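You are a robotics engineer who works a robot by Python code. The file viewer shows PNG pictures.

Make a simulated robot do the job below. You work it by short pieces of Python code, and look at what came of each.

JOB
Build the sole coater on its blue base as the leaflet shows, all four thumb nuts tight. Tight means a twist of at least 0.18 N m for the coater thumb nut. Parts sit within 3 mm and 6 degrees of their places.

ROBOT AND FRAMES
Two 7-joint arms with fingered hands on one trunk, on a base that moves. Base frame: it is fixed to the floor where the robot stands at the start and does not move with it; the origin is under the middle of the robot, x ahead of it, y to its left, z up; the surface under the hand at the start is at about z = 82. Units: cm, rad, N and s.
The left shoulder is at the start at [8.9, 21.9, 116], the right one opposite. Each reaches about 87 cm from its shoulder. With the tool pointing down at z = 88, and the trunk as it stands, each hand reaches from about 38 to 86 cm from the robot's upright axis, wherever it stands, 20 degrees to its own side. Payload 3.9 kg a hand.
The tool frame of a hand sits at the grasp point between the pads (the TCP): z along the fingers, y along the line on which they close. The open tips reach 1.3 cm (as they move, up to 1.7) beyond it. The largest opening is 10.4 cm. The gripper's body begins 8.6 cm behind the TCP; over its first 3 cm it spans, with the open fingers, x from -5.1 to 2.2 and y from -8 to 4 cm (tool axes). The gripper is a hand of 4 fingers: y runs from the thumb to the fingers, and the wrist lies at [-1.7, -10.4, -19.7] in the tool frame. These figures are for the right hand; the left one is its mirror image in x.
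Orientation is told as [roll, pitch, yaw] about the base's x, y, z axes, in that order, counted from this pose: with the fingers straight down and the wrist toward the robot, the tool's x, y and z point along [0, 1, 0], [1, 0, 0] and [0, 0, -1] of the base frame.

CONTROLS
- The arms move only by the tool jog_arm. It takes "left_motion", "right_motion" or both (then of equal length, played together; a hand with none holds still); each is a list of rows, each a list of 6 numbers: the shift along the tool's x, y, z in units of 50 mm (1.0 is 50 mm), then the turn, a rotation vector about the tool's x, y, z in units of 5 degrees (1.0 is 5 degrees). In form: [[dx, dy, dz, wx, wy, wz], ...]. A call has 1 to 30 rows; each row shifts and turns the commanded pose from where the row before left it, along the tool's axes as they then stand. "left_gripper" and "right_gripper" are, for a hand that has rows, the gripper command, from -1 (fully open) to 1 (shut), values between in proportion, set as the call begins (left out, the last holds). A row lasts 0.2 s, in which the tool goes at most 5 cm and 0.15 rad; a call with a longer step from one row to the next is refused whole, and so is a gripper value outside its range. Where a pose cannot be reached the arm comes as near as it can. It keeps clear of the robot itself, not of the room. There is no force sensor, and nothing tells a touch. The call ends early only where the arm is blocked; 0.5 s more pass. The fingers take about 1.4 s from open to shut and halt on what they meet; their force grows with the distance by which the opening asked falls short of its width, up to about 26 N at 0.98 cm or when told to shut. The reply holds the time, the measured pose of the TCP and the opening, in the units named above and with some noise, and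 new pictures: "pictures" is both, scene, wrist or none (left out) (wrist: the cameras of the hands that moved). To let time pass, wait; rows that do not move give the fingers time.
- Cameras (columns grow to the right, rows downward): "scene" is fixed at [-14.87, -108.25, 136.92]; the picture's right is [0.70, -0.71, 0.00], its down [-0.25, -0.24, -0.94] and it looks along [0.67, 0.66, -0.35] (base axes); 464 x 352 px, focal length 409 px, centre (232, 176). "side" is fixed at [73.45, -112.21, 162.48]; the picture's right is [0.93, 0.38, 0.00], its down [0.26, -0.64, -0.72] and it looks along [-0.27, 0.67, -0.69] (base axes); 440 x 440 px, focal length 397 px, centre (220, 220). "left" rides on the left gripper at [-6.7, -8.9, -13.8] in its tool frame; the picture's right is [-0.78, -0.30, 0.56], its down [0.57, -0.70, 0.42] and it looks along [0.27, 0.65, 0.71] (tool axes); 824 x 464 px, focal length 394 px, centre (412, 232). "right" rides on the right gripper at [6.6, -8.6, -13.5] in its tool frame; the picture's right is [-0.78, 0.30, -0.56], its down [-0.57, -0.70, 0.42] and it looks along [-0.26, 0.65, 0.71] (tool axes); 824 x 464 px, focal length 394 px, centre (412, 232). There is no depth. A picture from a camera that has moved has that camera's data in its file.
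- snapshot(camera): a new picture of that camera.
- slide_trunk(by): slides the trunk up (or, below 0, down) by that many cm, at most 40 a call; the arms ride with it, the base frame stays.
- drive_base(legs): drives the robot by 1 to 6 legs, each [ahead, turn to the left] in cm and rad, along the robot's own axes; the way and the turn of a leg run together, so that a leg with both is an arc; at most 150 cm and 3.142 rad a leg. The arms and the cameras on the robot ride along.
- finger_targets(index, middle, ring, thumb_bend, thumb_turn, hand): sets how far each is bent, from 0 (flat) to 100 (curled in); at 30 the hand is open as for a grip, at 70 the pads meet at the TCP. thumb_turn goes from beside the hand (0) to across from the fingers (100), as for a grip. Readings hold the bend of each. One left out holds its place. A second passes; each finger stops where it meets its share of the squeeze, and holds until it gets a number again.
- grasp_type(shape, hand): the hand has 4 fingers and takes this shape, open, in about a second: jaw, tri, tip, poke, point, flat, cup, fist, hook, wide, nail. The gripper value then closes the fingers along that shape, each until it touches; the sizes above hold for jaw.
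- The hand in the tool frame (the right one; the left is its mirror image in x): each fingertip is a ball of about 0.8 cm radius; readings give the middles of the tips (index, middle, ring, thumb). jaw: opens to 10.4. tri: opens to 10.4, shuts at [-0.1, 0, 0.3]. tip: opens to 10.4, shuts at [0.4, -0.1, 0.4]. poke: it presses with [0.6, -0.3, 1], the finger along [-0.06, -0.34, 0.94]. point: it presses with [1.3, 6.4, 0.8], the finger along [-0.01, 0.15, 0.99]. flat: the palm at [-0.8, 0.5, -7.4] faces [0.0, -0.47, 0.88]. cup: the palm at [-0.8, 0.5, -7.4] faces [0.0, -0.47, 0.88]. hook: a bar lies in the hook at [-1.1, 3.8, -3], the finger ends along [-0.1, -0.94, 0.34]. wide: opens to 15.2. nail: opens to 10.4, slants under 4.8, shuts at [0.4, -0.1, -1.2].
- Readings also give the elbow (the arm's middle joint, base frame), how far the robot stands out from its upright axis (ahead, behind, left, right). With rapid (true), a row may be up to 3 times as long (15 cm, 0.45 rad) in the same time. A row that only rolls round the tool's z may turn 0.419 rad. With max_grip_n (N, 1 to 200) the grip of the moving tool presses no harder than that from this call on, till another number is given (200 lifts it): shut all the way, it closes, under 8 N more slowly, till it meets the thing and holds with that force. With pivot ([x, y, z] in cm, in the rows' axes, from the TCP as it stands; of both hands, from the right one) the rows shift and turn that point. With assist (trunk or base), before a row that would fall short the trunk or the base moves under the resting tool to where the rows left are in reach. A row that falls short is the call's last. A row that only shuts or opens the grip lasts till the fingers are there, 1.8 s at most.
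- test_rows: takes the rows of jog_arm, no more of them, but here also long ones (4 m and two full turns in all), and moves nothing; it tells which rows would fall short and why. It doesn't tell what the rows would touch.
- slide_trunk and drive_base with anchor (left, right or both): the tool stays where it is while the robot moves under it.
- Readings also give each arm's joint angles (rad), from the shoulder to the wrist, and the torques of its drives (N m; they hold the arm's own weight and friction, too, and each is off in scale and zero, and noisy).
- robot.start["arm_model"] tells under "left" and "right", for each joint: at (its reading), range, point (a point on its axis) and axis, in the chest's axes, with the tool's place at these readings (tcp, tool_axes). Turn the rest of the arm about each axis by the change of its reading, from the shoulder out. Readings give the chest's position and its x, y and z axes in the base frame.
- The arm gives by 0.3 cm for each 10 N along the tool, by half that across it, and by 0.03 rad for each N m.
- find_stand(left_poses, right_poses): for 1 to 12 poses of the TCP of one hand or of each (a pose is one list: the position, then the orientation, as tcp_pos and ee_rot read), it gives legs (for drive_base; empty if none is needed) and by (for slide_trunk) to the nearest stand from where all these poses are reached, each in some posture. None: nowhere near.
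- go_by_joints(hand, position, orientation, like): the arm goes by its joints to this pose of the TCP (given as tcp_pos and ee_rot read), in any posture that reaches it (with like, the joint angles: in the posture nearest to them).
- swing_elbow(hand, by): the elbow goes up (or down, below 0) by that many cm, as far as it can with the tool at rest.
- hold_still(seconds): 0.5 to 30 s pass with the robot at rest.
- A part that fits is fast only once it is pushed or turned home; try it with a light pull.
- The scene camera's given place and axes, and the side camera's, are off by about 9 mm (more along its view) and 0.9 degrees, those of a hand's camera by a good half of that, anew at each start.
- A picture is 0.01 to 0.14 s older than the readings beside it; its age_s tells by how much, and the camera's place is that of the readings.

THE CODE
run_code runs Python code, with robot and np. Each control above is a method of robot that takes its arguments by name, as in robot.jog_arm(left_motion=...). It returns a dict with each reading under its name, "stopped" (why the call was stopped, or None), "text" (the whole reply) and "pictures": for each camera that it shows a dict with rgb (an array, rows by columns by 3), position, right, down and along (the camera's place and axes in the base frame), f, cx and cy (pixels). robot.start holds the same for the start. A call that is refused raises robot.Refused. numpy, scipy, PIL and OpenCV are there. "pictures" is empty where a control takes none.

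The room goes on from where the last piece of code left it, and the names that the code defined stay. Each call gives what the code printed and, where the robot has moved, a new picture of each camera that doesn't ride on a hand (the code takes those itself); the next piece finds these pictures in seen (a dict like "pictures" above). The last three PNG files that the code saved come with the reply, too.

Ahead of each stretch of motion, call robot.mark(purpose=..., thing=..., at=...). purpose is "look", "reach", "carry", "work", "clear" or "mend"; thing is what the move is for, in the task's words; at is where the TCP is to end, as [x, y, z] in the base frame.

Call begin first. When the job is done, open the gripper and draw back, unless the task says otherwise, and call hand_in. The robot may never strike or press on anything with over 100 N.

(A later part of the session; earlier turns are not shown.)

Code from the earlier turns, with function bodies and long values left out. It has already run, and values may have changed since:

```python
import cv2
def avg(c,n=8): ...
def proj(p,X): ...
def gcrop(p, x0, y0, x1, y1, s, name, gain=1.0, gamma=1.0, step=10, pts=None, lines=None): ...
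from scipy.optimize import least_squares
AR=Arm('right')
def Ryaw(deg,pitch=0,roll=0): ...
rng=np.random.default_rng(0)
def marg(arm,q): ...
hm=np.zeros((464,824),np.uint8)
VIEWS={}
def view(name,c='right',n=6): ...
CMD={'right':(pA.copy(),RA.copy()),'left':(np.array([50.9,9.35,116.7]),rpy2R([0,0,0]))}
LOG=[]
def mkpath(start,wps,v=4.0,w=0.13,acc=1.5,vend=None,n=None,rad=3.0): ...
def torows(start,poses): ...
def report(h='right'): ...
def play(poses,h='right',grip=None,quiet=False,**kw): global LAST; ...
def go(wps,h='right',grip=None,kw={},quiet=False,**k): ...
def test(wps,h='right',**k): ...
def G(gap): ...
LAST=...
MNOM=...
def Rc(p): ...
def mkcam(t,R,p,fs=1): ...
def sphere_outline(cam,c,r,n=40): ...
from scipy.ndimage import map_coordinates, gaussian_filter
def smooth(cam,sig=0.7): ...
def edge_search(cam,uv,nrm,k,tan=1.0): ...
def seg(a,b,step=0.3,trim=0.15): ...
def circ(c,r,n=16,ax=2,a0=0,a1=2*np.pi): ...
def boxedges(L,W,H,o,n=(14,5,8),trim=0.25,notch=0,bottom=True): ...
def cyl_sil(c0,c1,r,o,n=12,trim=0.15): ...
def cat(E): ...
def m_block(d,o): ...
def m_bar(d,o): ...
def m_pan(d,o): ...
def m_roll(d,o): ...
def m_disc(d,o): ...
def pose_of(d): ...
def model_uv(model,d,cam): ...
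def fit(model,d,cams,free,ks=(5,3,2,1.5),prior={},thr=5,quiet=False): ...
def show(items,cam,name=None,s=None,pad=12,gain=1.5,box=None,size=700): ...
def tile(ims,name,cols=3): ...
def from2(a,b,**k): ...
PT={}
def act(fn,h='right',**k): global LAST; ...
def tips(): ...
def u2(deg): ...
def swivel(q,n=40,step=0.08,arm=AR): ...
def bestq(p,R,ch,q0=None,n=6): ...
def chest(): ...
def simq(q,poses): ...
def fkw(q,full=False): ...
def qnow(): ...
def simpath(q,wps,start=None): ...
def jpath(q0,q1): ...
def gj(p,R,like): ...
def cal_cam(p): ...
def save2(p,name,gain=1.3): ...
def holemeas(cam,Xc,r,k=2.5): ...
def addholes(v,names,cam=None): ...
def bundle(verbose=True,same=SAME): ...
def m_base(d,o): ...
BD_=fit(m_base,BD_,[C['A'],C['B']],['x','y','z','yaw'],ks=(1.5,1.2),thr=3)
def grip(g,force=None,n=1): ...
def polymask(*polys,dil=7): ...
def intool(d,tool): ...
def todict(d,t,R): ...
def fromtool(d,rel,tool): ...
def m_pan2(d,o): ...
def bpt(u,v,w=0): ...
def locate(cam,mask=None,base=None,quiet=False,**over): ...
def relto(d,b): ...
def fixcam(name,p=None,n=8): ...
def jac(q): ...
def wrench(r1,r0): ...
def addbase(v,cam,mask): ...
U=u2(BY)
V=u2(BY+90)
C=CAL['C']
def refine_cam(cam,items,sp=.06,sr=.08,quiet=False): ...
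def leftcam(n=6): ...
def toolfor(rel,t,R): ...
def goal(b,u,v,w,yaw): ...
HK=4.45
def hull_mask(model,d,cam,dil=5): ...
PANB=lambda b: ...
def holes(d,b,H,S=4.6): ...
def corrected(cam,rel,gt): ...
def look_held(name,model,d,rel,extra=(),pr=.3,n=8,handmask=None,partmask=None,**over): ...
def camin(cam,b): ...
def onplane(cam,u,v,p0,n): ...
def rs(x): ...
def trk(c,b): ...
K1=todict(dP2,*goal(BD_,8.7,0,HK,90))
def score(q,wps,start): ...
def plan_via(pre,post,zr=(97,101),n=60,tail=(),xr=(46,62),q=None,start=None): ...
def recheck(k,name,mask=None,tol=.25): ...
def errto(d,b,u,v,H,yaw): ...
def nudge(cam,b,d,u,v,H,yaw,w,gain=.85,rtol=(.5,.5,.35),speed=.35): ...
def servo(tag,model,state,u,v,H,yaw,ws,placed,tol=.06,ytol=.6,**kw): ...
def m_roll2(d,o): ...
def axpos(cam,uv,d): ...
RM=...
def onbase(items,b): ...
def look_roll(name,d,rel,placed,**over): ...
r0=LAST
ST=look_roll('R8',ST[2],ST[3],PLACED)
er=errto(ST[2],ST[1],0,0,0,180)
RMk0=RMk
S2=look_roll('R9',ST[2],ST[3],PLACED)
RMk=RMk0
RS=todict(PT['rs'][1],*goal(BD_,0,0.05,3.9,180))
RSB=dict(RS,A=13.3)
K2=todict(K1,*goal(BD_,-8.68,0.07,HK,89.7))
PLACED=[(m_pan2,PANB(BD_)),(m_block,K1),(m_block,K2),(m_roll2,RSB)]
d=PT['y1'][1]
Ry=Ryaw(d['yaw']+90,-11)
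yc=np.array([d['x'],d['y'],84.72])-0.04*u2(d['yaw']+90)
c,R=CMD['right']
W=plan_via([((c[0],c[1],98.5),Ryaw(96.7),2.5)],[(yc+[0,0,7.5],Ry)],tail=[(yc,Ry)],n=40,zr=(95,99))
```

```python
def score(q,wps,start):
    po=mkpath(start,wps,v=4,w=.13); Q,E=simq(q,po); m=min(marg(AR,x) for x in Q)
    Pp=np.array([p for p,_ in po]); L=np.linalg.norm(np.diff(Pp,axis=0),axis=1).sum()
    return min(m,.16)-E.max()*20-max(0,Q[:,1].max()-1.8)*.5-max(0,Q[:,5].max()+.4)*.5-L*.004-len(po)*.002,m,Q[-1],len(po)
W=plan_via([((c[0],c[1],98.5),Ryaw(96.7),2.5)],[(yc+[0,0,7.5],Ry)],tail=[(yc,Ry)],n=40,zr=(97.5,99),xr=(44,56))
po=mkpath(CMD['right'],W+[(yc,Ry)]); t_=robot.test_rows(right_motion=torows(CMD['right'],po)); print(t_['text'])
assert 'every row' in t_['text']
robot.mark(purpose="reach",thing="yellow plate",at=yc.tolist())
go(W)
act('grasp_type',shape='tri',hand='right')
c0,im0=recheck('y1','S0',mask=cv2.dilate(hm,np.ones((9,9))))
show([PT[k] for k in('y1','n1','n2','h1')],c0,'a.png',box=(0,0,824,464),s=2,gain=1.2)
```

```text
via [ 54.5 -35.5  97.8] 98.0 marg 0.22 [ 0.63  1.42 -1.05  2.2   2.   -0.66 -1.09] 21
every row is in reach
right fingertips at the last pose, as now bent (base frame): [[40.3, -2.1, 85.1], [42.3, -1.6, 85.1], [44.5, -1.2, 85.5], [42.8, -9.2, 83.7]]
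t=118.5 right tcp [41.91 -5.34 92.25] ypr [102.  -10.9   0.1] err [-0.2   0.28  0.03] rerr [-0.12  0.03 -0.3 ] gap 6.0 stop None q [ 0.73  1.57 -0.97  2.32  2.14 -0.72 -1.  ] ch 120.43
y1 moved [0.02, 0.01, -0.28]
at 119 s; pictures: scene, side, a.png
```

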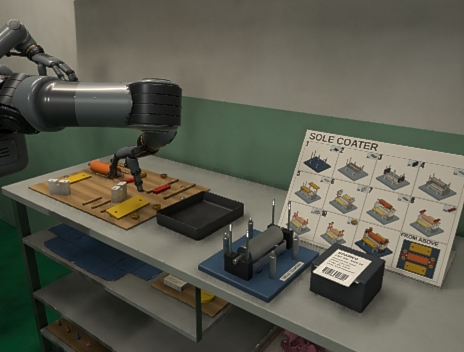

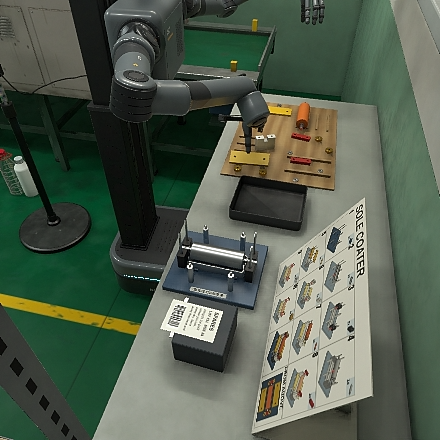

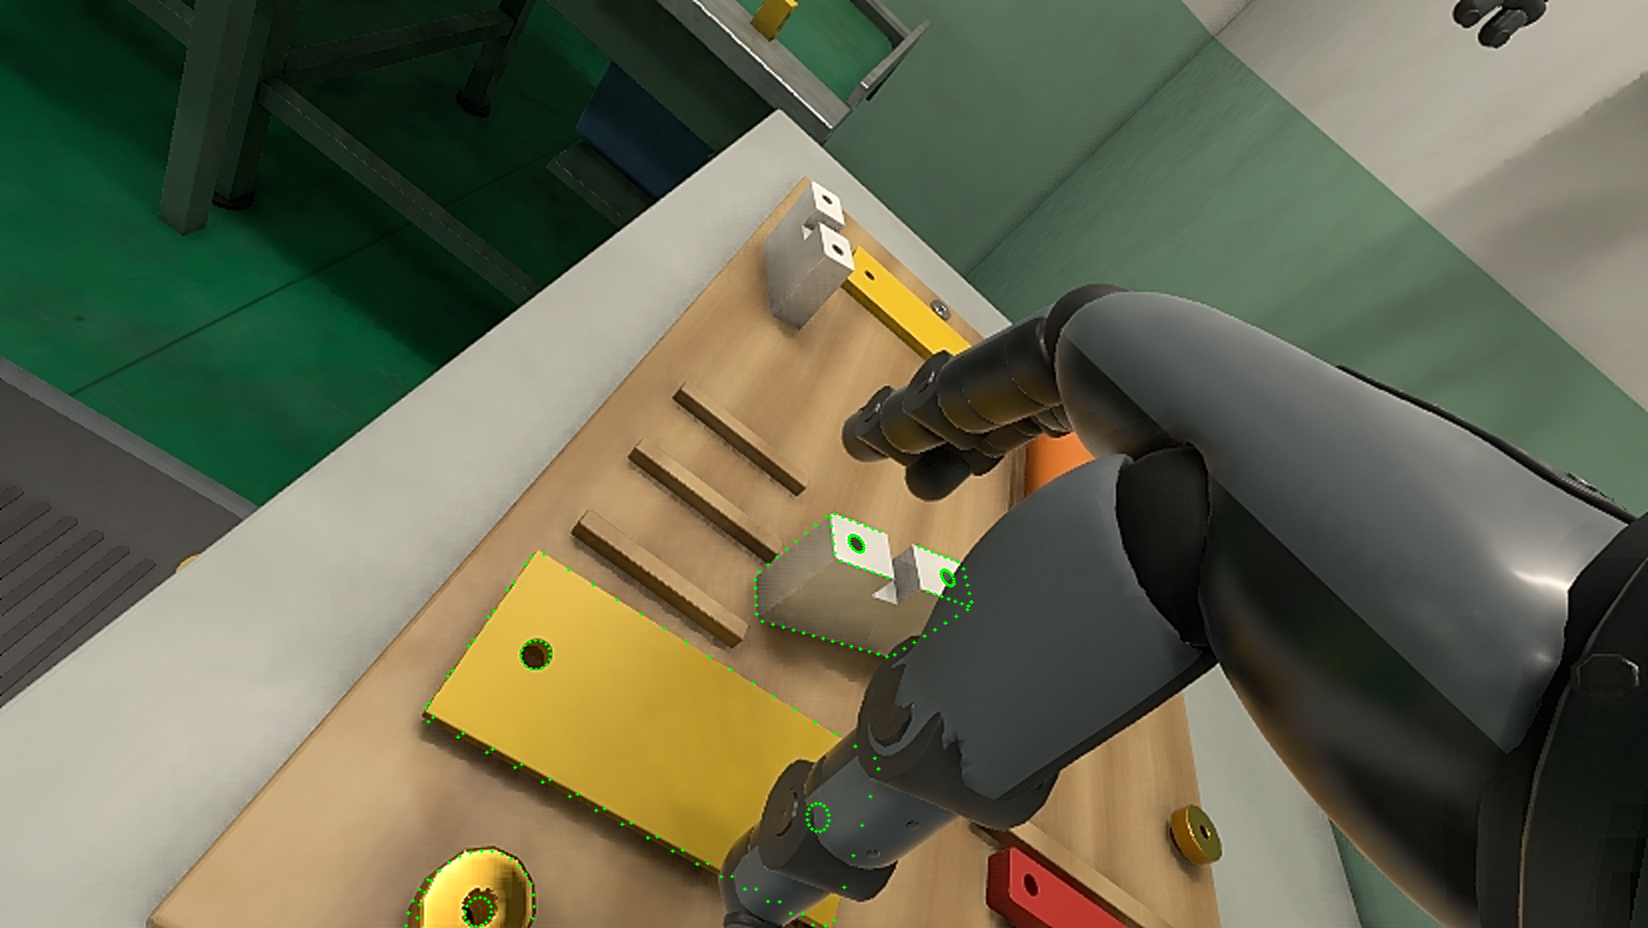

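```python
go([(yc+[0,0,2.5],Ry,1.4),(yc,Ry,.7)],grip=G(6.2))
p=view('S1',n=4); c1=cal_cam(p); c1['mask']=polymask(RM)|polymask([(405,255),(440,200),(540,140),(600,150),(600,300),(470,300)])
c1=refine_cam(c1,[PT[k] for k in('y1','h2')],sp=.1)
t,R=pose_of(PT['y1'][1]); TW=c1['tool'][0]+tips()@c1['tool'][1].T; print(TW.round(2),((TW-t)@R).round(2))
tile([show([PT['y1']],c1,box=(200,150,560,464),s=3,gain=1.3),show([PT['y1']],leftcam(3),pad=20,size=500)],'a.png')
```

```text
t=121.3 right tcp [42.05 -5.56 84.8 ] ypr [102.  -10.9   0.1] err [-0.06  0.06  0.08] rerr [-0.12  0.03 -0.3 ] gap 6.41 stop None q [ 0.64  1.44 -1.06  2.21  2.   -0.66 -1.08] ch 120.44
cam shift [-0.   -0.21  0.13] [ 0.04 -0.03  0.12]
[[40.25 -2.23 85.29]
 [42.25 -1.79 85.31]
 [45.35 -6.88 90.14]
 [42.83 -9.46 83.89]] [[-1.08  3.79  0.05]
 [ 0.97  3.79  0.03]
 [ 3.   -0.54  6.03]
 [-0.13 -3.95  0.48]]
at 121 s; pictures: scene, side, a.png
```

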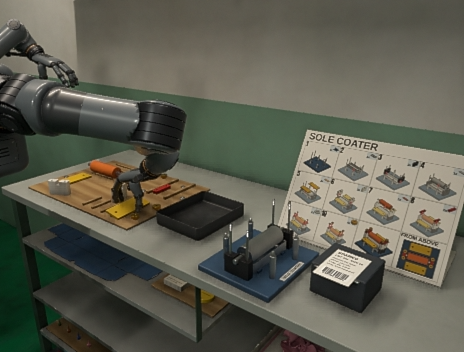

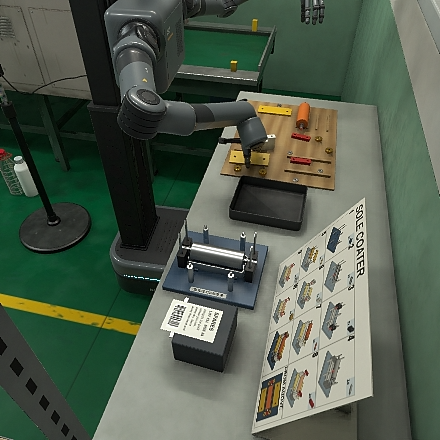

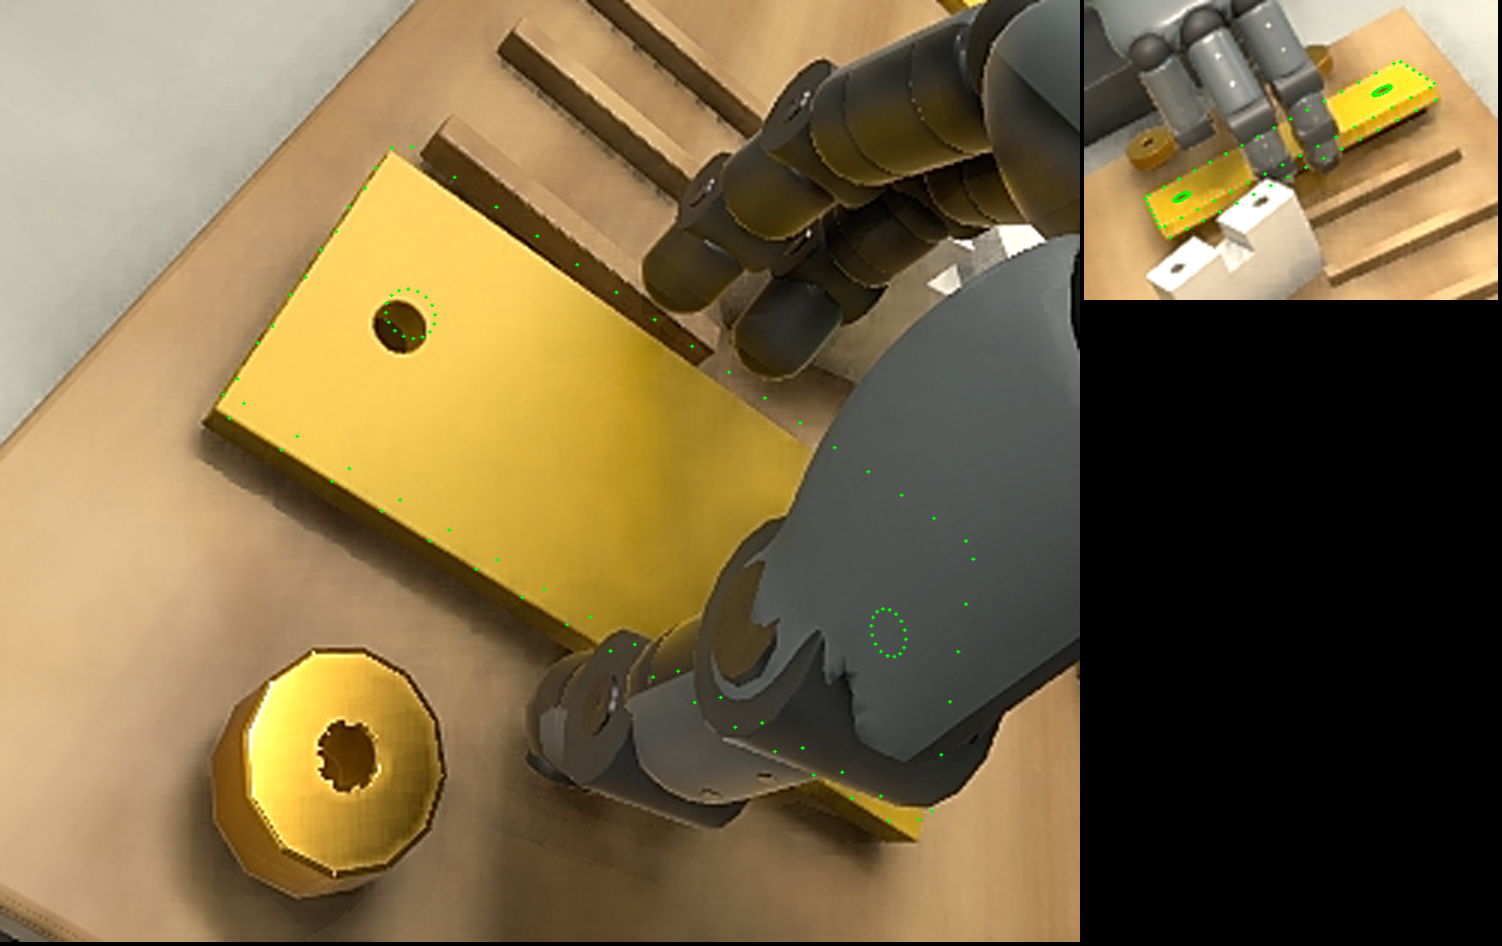

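```python
c1=cal_cam(VIEWS['S1']); c1['mask']=polymask(RM)|polymask([(410,240),(440,200),(540,140),(600,150),(600,300),(440,285)])
im0=show([PT['y1'],PT['h2'],PT['n1']],c1,box=(200,20,560,464),s=2,gain=1.3)
e=fit(m_bar,PT['y1'][1],[c1],['x','y','z','yaw','rx','ry','H'],ks=(6,4,3,2,1.5,1.2),prior=dict(rx=1,ry=.5,z=.1))
t,R=pose_of(e); TW=c1['tool'][0]+tips()@c1['tool'][1].T; print(TW.round(2),((TW-t)@R).round(2))
tile([im0,show([(m_bar,e)],c1,box=(200,20,560,464),s=2,gain=1.3)],'a.png')
```

```text
x=42.16(0.01) y=-5.65(0.05) z=84.16(0.05) yaw=11.77(0.20) rx=13.41(0.42) ry=-1.21(0.28) H=-0.00(0.02) n [53] rms 0.23
[[40.26 -2.02 85.16]
 [42.26 -1.57 85.18]
 [45.36 -6.67 90.02]
 [42.82 -9.26 83.76]] [[-1.1   4.08  0.08]
 [ 0.95  4.1   0.06]
 [ 3.04 -0.26  6.02]
 [-0.1  -3.65  0.47]]
at 121 s; pictures: a.png
```

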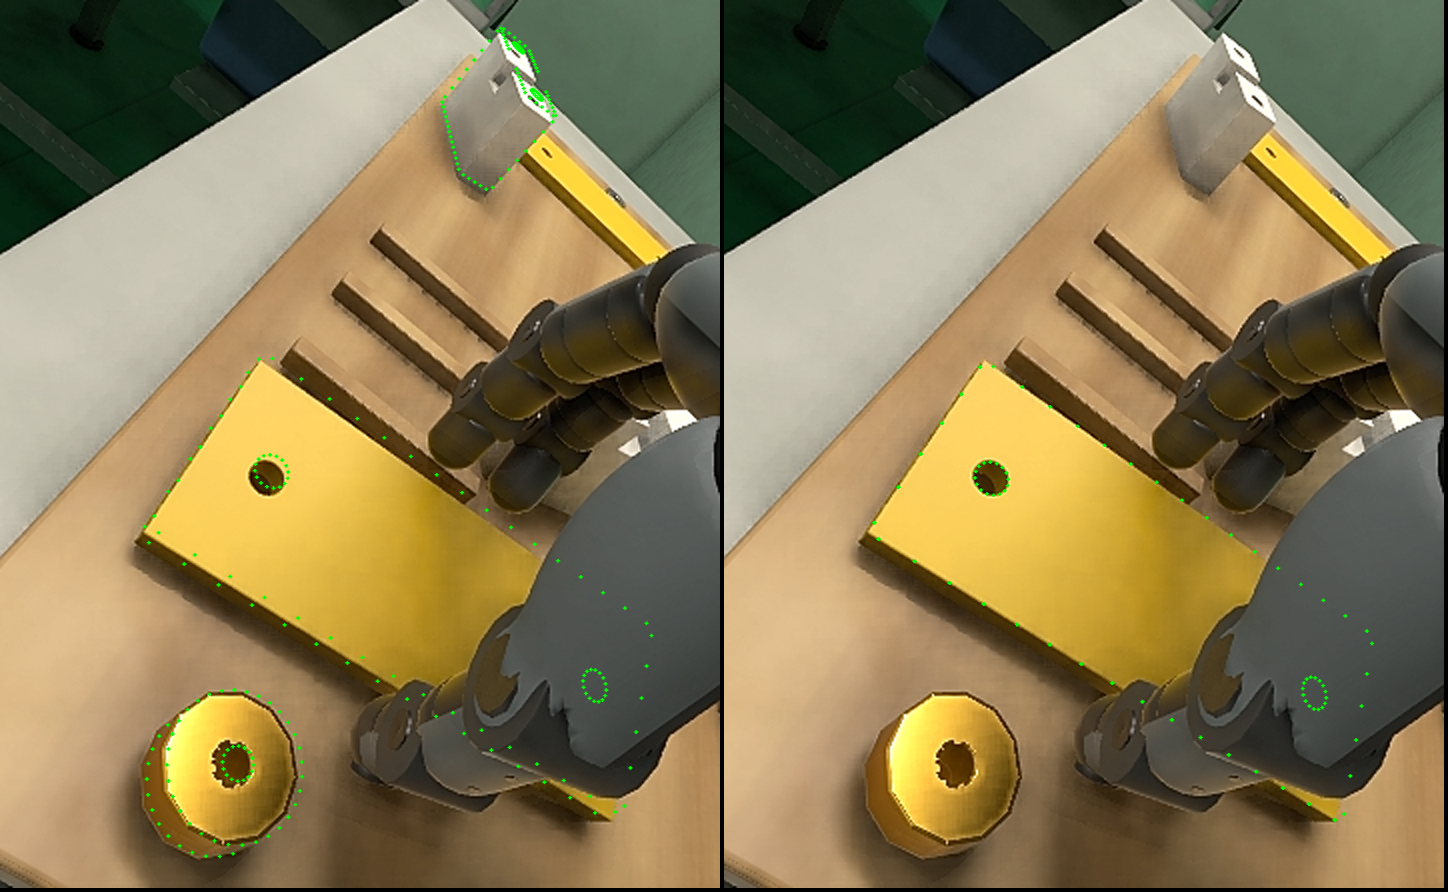

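```python
def refine_cam(cam,items,sp=.08,sr=.08,quiet=False,ks=(7,5,3,2,1.5,1.2)):
    t0,R0_=np.array(cam['position']),Rc(cam); piv=cam['tool'][0] if 'tool' in cam else t0
    def grp(d,o):
        ow=o+piv; E=[]
        for m,e in items:
            t,R=pose_of(e); Pm,Tm,v=m(e,R.T@(ow-t)); E.append((Pm@R.T+t-piv,Tm@R.T,v))
        return cat(E)
    g=fit(grp,dict(x=piv[0],y=piv[1],z=piv[2],rx=0,ry=0,yaw=0),[cam],['x','y','z','rx','ry','yaw'],ks=ks,thr=4,prior=dict(x=sp,y=sp,z=sp,rx=sr,ry=sr,yaw=sr),quiet=True)
    t,R=pose_of(g); c=dict(cam); f=lambda x:R.T@(x-t)+piv
    c['position']=f(t0); Rn=R.T@R0_; c.update(right=Rn[:,0],down=Rn[:,1],along=Rn[:,2])
    if 'tool' in cam: c['tool']=(f(cam['tool'][0]),R.T@cam['tool'][1])
    if not quiet: print('cam shift',(piv-t).round(2),np.round([-g['rx'],-g['ry'],-g['yaw']],2))
    return c
def m_top(d,o):
    E=boxedges(d['L'],d['W'],d['H'],o,n=(24,10,0),bottom=False); return cat(E+[(*circ((s*d['S']/2,0,0),d['r'],24),True) for s in(1,-1)])
c2=refine_cam(c1,[(m_top,PT['y1'][1]),PT['h2']],sp=.2)
t,R=pose_of(PT['y1'][1]); TW=c2['tool'][0]+tips()@c2['tool'][1].T; print(c2['tool'][0],TW.round(2),((TW-t)@R).round(2))
print(LAST['right_joint torques'],LOG[-2][1]['right_joint torques'],wrench(LAST,LOG[-2][1])[0],fkw(qnow())[0],VIEWS['S1']['position']-c2['tool'][1]@MNOM['right'][0])
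show([PT['y1'],PT['h2'],PT['n1']],c2,'a.png',box=(200,20,560,464),s=2,gain=1.3)
```

```text
cam shift [-0.04 -0.01  0.29] [ 0.06 -0.07  0.04]
[42.001 -5.609 85.078] [[40.22 -2.03 85.45]
 [42.22 -1.59 85.48]
 [45.31 -6.69 90.31]
 [42.78 -9.27 84.05]] [[-1.07  4.02  0.15]
 [ 0.98  4.03  0.15]
 [ 3.   -0.31  6.15]
 [-0.13 -3.71  0.59]]
[10.21, 6.6, 7.83, 2.38, -0.06, 0.64, 0.06] [10.68, 7.05, 9.03, 0.98, 0.04, 0.65, 0.1] [ 5.643 -1.926  0.826  0.707  1.259  0.843] [42.186 -5.667 84.874] [42.041 -5.612 84.795]
at 121 s; pictures: a.png
```

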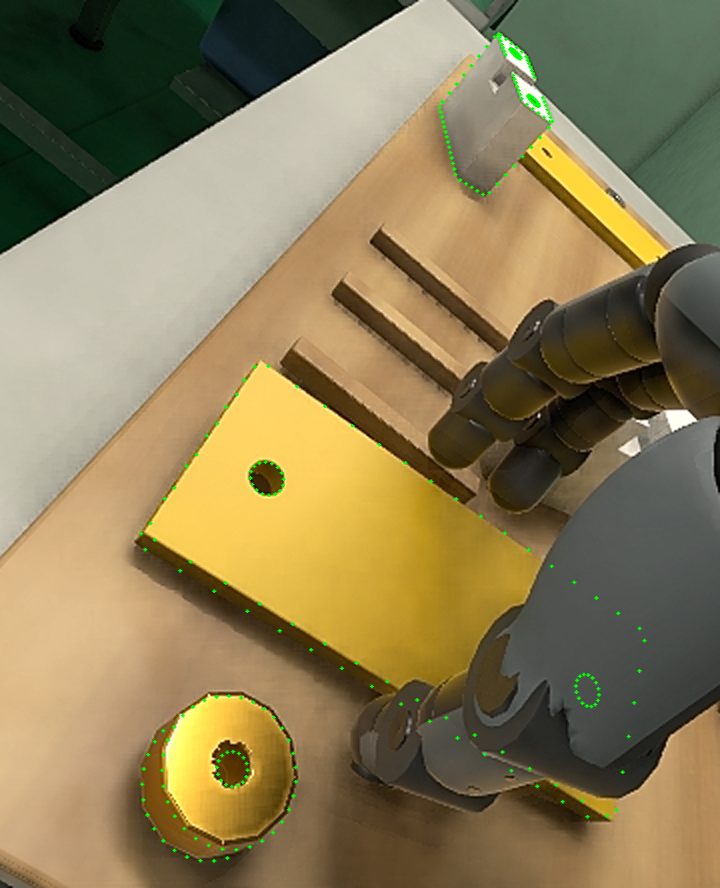

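```python
for H0 in(.45,.6,.75):
    fit(m_bar,dict(PT['y1'][1],H=H0),[c2],['H'],ks=(1.5,1.2))
    fit(m_bar,dict(PT['y2'][1],H=H0),[C['D'],C['E']],['H'],ks=(1.5,1.2))
L=[robot.snapshot(camera='right')['pictures']['right'] for i in range(6)]; print([l['age_s'] for l in L],[round(float(np.abs(gaussian_filter(l['rgb'][200:400,250:400,0]*1.,1)-gaussian_filter(L[0]['rgb'][200:400,250:400,0]*1.,1)).max()),1) for l in L])
tile([gcrop(VIEWS['S1'],255,260,335,340,8,None,1.6,.7,10),gcrop(VIEWS['D'],365,150,435,230,8,None,1.4,.8,10)],'a.png')
```

```text
H=0.00(0.02) n [52] rms 0.27
H=0.52(0.03) n [49, 49] rms 0.23
H=0.73(0.04) n [52] rms 0.31
H=0.73(0.01) n [59, 53] rms 0.19
H=0.74(0.04) n [51] rms 0.30
H=0.73(0.01) n [59, 53] rms 0.20
[0.124, 0.124, 0.124, 0.124, 0.124, 0.124] [0.0, 3.3, 10.2, 29.6, 17.0, 6.0]
at 121 s; pictures: a.png
```

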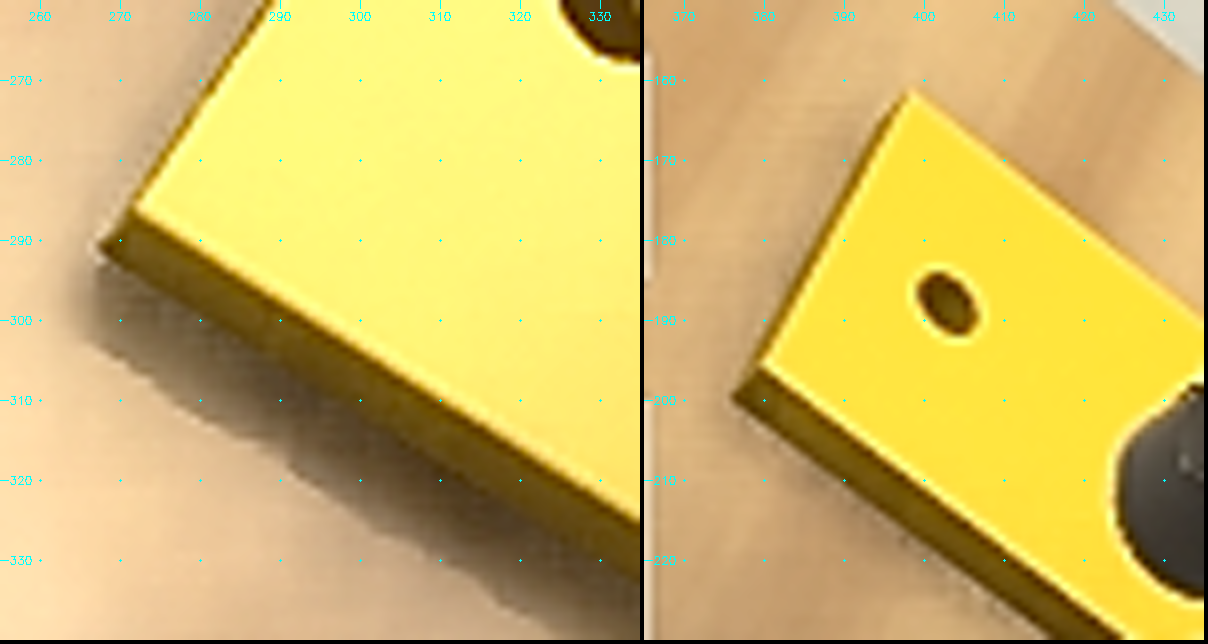

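```python
act('hold_still',seconds=0.5); report()
p=view('S1b',n=4); c1=cal_cam(p); c1['mask']=polymask(RM)|polymask([(410,240),(440,200),(540,140),(600,150),(600,300),(440,285)])
c2=refine_cam(c1,[(m_top,PT['y1'][1]),PT['h2']],sp=.2); print(c2['tool'][0],p['age_s'])
print([round(VIEWS[v]['age_s'],2) for v in VIEWS if 'age_s' in VIEWS[v]])
```

```text
t=121.8 right tcp [42.04 -5.56 84.78] ypr [102.  -10.8  -0.1] err [-0.07  0.06  0.06] rerr [-0.16 -0.09 -0.32] gap 6.27 stop None q [ 0.64  1.44 -1.06  2.22  2.   -0.66 -1.07] ch 120.43
cam shift [-0.07  0.04 -0.04] [ 0.04 -0.07  0.06]
[41.99  -5.572 84.839] 0.099
[0.09, 0.11, 0.12, 0.1, 0.12, 0.1, 0.11, 0.1, 0.1, 0.09, 0.12, 0.1, 0.11, 0.09, 0.1, 0.12, 0.1, 0.1, 0.12, 0.1, 0.12, 0.1, 0.09, 0.09, 0.12, 0.11, 0.11, 0.11, 0.12, 0.12, 0.11, 0.1, 0.11, 0.12, 0.1, 0.09, 0.11, 0.12, 0.11, 0.11, 0.09, 0.12, 0.11, 0.12, 0.11, 0.12, 0.12, 0.1, 0.11, 0.09, 0.12, 0.1, 0.12, 0.1]
at 122 s; pictures: scene, side
```

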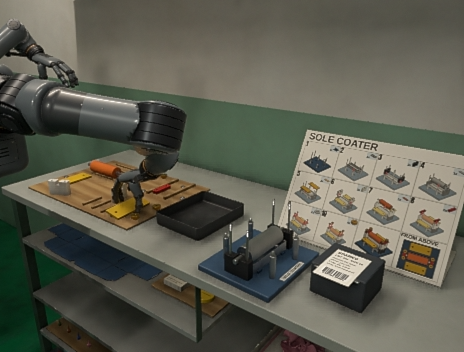

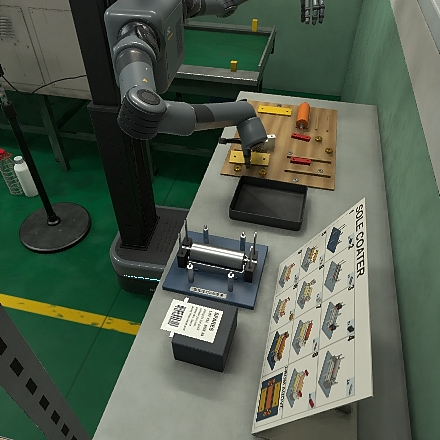

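```python
def go(wps,h='right',grip=None,kw={},quiet=False,settle=1,**k):
    po=mkpath(CMD[h],wps,**k); return play(po+[po[-1]]*settle,h,grip,quiet,**kw)
c,R=CMD['right']; play([(c-0.13*u2(102.3)+[0,0,-.17],R)],quiet=True)
grip(1,7)
YM=[(378,385),(390,362),(425,348),(440,325),(470,285),(500,240),(560,222),(824,222),(824,464),(660,464),(620,330),(600,330),(535,395),(510,412),(470,405),(440,412),(385,400)]
YMk=polymask(YM,[(405,255),(440,200),(540,140),(600,150),(600,300),(440,290)])
p=view('S2',n=4); cO=cal_cam(p); cO['mask']=YMk; cO=refine_cam(cO,[PT['h2']],ks=(3,2,1.5))
d2=fit(m_top,PT['y1'][1],[cO,leftcam(4)],['x','y','z','yaw','rx','ry'],ks=(8,6,4,3,2,1.5,1.2)); REL=intool(d2,cO['tool']); print(REL)
tile([show([(m_bar,d2)],cO,box=(200,150,560,464),s=3,gain=1.3),show([(m_bar,d2)],leftcam(3),pad=20,size=500)],'a.png')
```

```text
t=123.8 right tcp [42.18 -5.8  84.8 ] ypr [102.  -10.5  -0.1] err [ 0.04 -0.05  0.25] rerr [-0.44 -0.15 -0.26] gap 4.6 stop None q [ 0.63  1.44 -1.06  2.21  2.   -0.66 -1.08] ch 120.44
 tips [[0.86, 2.85, 0.42], [-1.12, 2.84, 0.44], [-2.93, -0.75, -5.71], [0.02, -3.62, 0.28]] [54.0, 54.0, 96.0, 51.0, 100.0]
cam shift [-0.09 -0.02 -0.01] [-0.05 -0.01  0.09]
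x=42.25(0.01) y=-5.89(0.01) z=84.20(0.01) yaw=13.09(0.12) rx=5.01(0.39) ry=0.36(0.11) n [26, 79] rms 0.27
(array([-0.147, -0.133,  0.564]), array([[-1.   ,  0.017, -0.01 ],
       [ 0.016,  0.995,  0.095],
       [ 0.011,  0.095, -0.995]]))
at 124 s; pictures: scene, side, a.png
```

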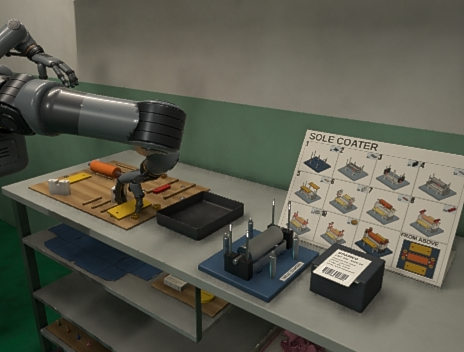

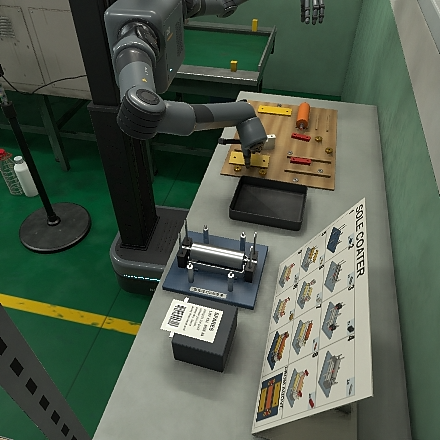

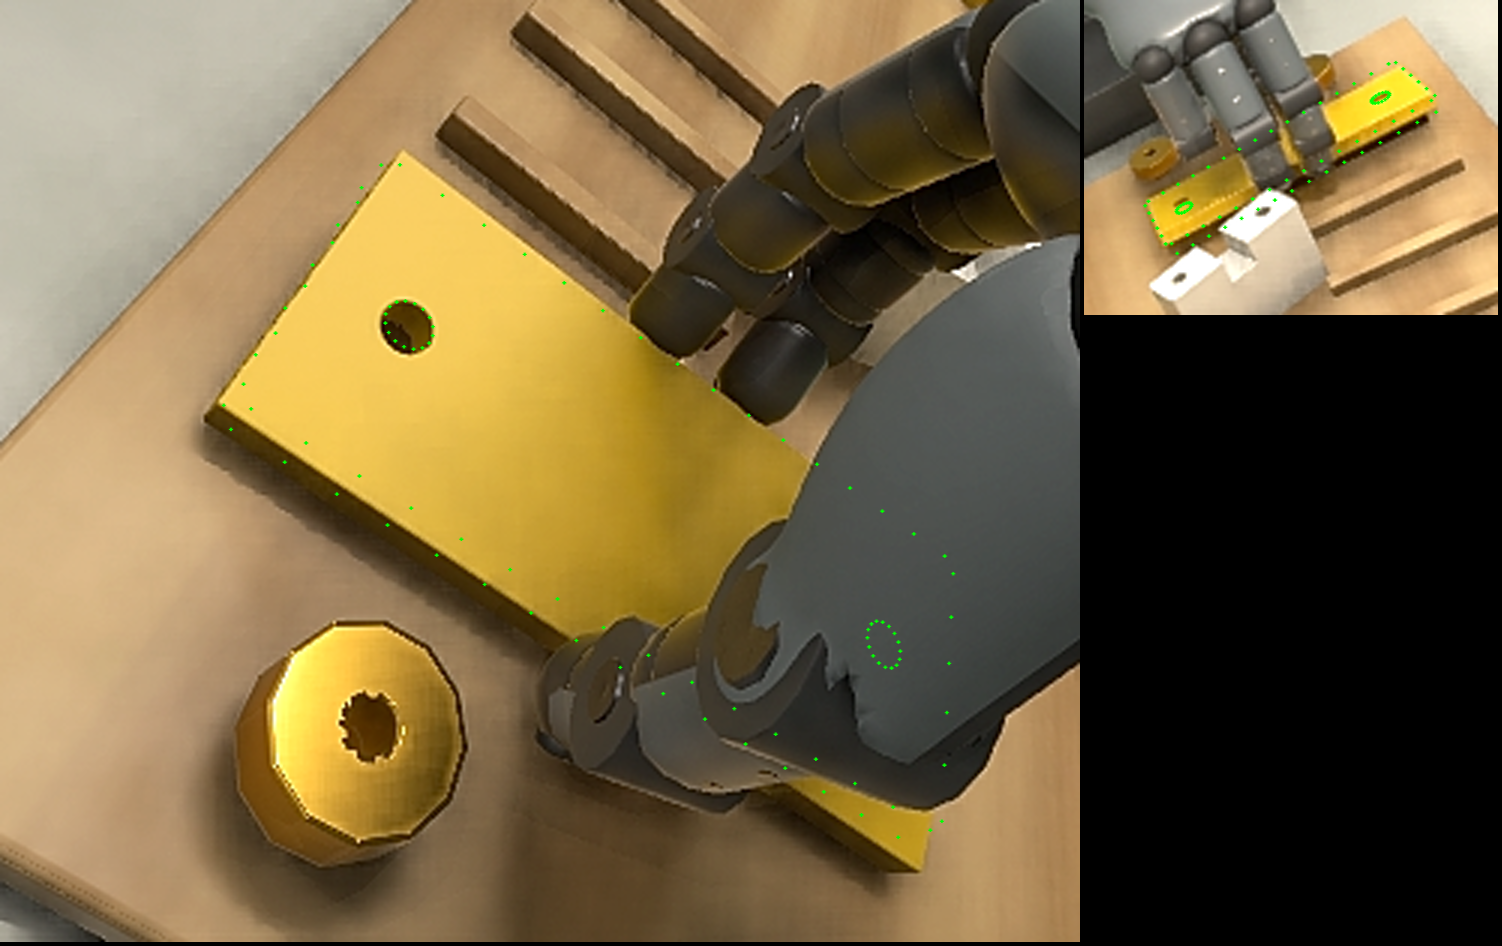

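```python
def pnp(d,cam,obj,uv,free=('x','y','z','yaw','rx','ry'),prior={}):
    obj=np.array(obj,float);uv=np.array(uv,float)
    def rs(x):
        e=dict(d);e.update(zip(free,x));t,R=pose_of(e); return np.r_[(proj(cam,obj@R.T+t)-uv).ravel(),[(e[k]-d[k])/s for k,s in prior.items()]]
    s=least_squares(rs,[d[f] for f in free]); e=dict(d);e.update(zip(free,map(float,s.x))); return e
def quality(model,d,cams):
    tot=0
    for cam in cams:
        uv,n,v,W=model_uv(model,d,cam); Hh,Ww=cam['rgb'].shape[:2]; v=v&(uv[:,0]>3)&(uv[:,0]<Ww-3)&(uv[:,1]>3)&(uv[:,1]<Hh-3)
        if cam.get('mask') is not None:
            ui=np.clip(uv.astype(int),0,[Ww-1,Hh-1]); v&=cam['mask'][ui[:,1],ui[:,0]]==0
        off,st=edge_search(cam,uv,n,1.2); tot+=(np.sqrt(np.minimum(st,40))*np.exp(-.5*(off/.5)**2))[v].sum()/max(v.sum(),1)
    return tot/len(cams)
def fit_ms(model,d,cams,free,sig,n=12,prior={},ks=(4,2.5,1.5,1.2),quiet=False):
    best=[]
    for i in range(n):
        e=dict(d)
        if i:
            for f in free: e[f]+=rng.normal()*sig.get(f,0)
        try: e=fit(model,e,cams,free,ks=ks[:-1],prior={k:max(s,sig.get(k,0)) for k,s in prior.items()},quiet=True)
        except Exception as ex: continue
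        best.append((quality(model,e,cams)-.02*sum(((e[k]-d[k])/s)**2 for k,s in prior.items()),i,e))
    best.sort(key=lambda b:-b[0])
    if not quiet: print('q',[round(float(b[0]),2) for b in best[:5]])
    return fit(model,best[0][2],cams,free,ks=ks[-2:],prior=prior,quiet=quiet)
F6=['x','y','z','yaw','rx','ry']
e=pnp(PT['y1'][1],cO,[(-6.6,2.6,0),(-6.6,-2.6,0),(6.6,-2.6,0),(-5,0,0)],[(334.3,200),(272.3,284),(507,431),(335.7,258.7)],prior=dict(rx=3,z=.2))
cL=leftcam(4); cL['mask']=polymask([(590,70),(660,60),(662,112),(640,130),(600,160),(575,150),(590,130),(615,120)],dil=3)
d2=fit(m_top,e,[cO,cL],F6,ks=(2,1.5,1.2)); d2=fit(m_bar,dict(d2,H=.5),[cO,cL],F6+['H'],ks=(1.5,1.2)); REL=intool(d2,cO['tool']); print(REL)
t,R=pose_of(d2); TW=cO['tool'][0]+tips()@cO['tool'][1].T; print(((TW-t)@R).round(2))
tile([show([(m_bar,d2)],cO,box=(200,150,560,464),s=3,gain=1.3),show([(m_bar,d2)],cL,pad=20,size=600)],'a.png')
```

```text
x=42.31(0.00) y=-6.19(0.01) z=84.22(0.01) yaw=10.30(0.12) rx=12.85(0.22) ry=0.01(0.17) n [60, 34] rms 0.21
x=42.32(0.00) y=-6.18(0.01) z=84.22(0.01) yaw=10.18(0.12) rx=12.97(0.26) ry=-0.18(0.17) H=-0.00(0.02) n [56, 24] rms 0.19
(array([-0.153, -0.427,  0.497]), array([[-0.999, -0.032,  0.009],
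       [-0.032,  0.999, -0.044],
       [-0.007, -0.044, -0.999]]))
[[-1.12  3.24 -0.06]
 [ 0.86  3.3  -0.09]
 [ 2.83  0.04  6.19]
 [-0.07 -3.18  0.36]]
at 124 s; pictures: a.png
```

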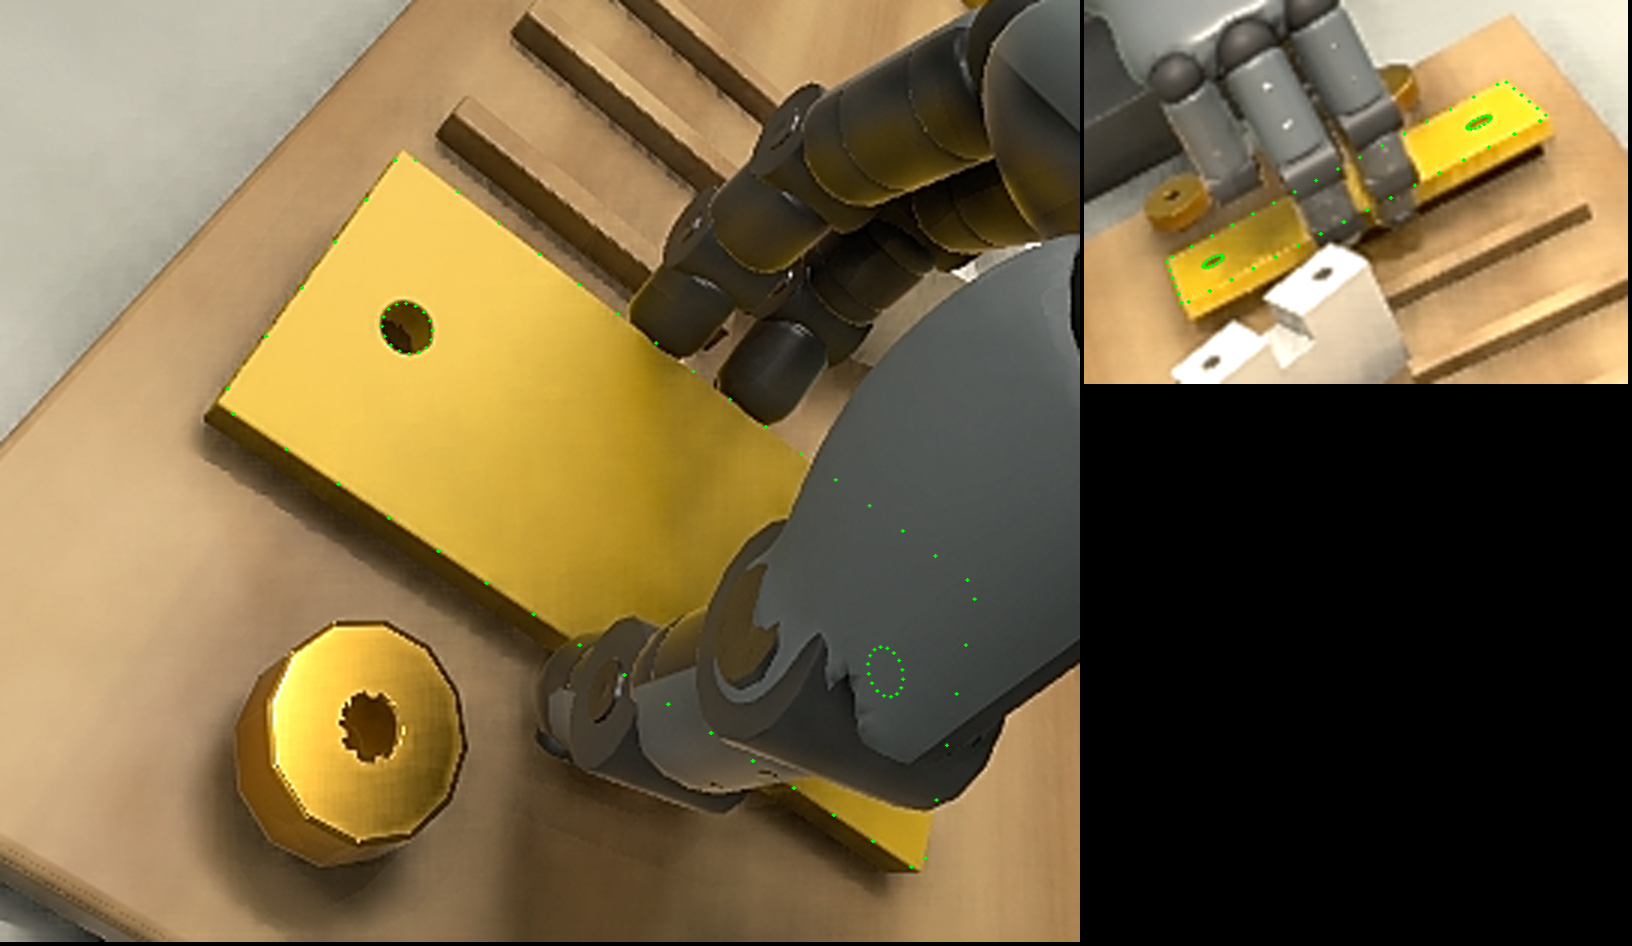

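```python
d2['H']=.6; d2=fit(m_top,d2,[cO,cL],F6,ks=(1.5,1.2),quiet=True); REL=intool(d2,cO['tool'])
robot.mark(purpose="carry",thing="yellow plate",at=bpt(0,6.6,6.6).tolist())
c,R=CMD['right']; go([(c+[0,0,2.2],R)],v=.6,acc=.5)
print(tips().tolist())
p=view('S3',n=6); cO=cal_cam(p); cO['mask']=YMk; cO=refine_cam(cO,[PT['h2'],PT['n1']],ks=(3,2,1.5)); cL=leftcam(4)
e=fromtool(d2,REL,cO['tool'])
tile([show([(m_bar,e)],cO,box=(200,150,560,464),s=3,gain=1.3),show([(m_bar,e)],cL,pad=20,size=600)],'a.png')
```

```text
t=125.3 right tcp [42.22 -5.7  86.78] ypr [102.  -10.9  -0.1] err [0.08 0.05 0.03] rerr [-0.04 -0.07 -0.32] gap 3.67 stop None q [ 0.65  1.48 -1.02  2.24  2.04 -0.68 -1.06] ch 120.44
[[0.92, 2.37, 0.37], [-1.05, 2.42, 0.39], [-2.98, -0.36, -6.38], [-0.17, -3.12, 0.31]]
cam shift [-0.09 -0.07  0.01] [-0.12 -0.02  0.1 ]
at 125 s; pictures: scene, side, a.png
```

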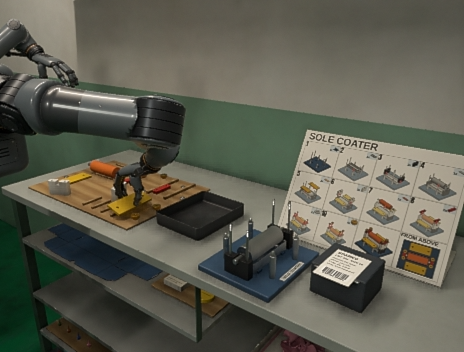

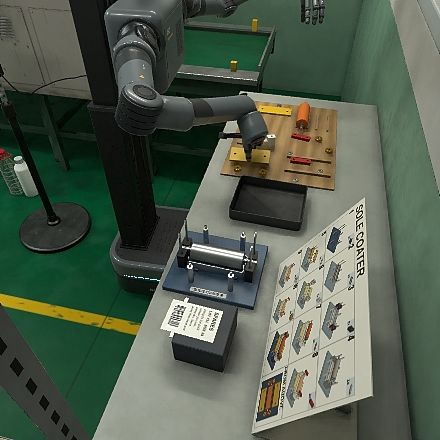

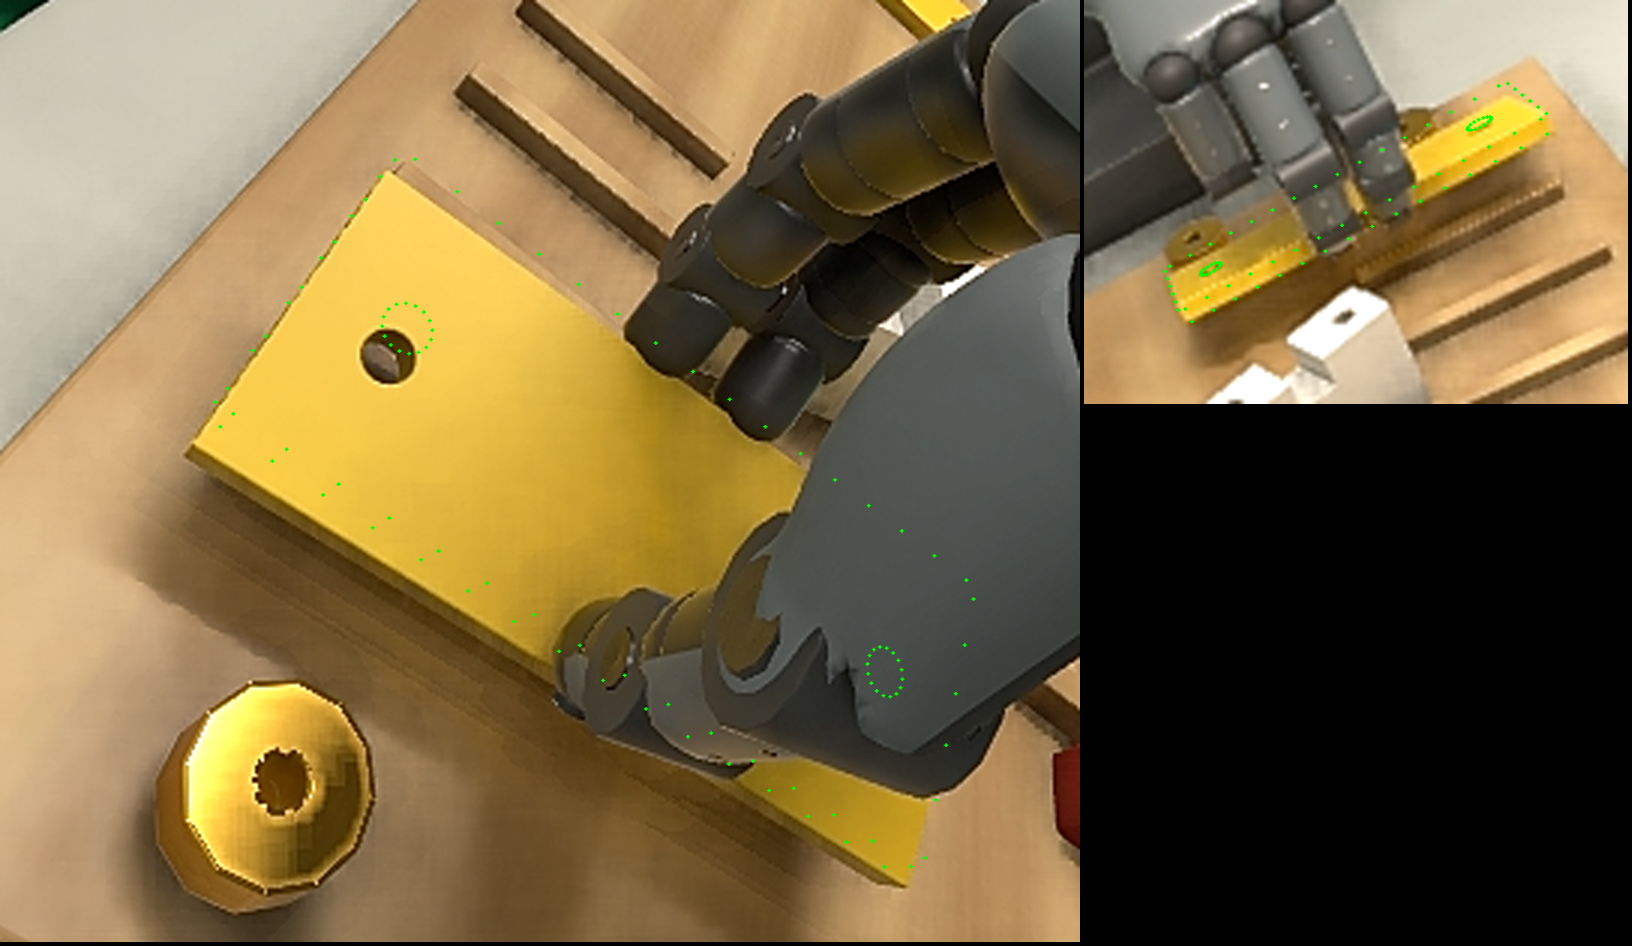

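```python
e2=pnp(e,cO,[(-6.6,2.6,0),(-6.6,-2.6,0),(6.6,-2.6,0),(-5,0,0)],[(200+387/3,150+170/3),(200+191/3,150+444/3),(200+908/3,150+880/3),(200+388/3,150+356/3)],prior=dict(rx=8,z=.4))
cL['mask']=polymask([(590,60),(660,50),(662,100),(640,120),(600,140),(575,130),(590,115),(615,105)],dil=3)
YM=[(382,380),(395,350),(425,342),(440,322),(470,285),(500,240),(560,222),(824,222),(824,464),(660,464),(620,330),(600,330),(535,395),(510,416),(470,405),(440,410),(385,392)]
cO['mask']=polymask(YM,[(405,255),(440,200),(540,140),(600,150),(600,300),(450,300)])
d3=fit(m_top,e2,[cO,cL],F6,ks=(2,1.5,1.2)); REL=intool(d3,cO['tool']); print(REL)
t,R=pose_of(d3); TW=cO['tool'][0]+tips()@cO['tool'][1].T; print(((TW-t)@R).round(2))
a=show([(m_top,d3)],cO,box=(200,150,560,464),s=2,gain=1.3);b=show([(m_top,d3)],cL,pad=20,size=600)
c_=gcrop(avg('scene',10),100,170,165,225,12,None,1.6,.8,0); d_=gcrop(VIEWS['S3'],360,335,440,415,9,None,2.2,.7,0)
tile([a,b,c_,d_],'a.png',2)
```

```text
x=42.47(0.00) y=-6.36(0.02) z=86.07(0.02) yaw=11.31(0.18) rx=18.42(0.37) ry=-0.82(0.25) n [61, 20] rms 0.25
(array([-0.182, -0.743,  0.707]), array([[-1.   , -0.008,  0.016],
       [-0.01 ,  0.991, -0.132],
       [-0.015, -0.132, -0.991]]))
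[[-1.13  3.12 -0.06]
 [ 0.84  3.18 -0.12]
 [ 2.9   1.34  6.93]
 [ 0.02 -2.3   0.71]]
at 125 s; pictures: a.png
```

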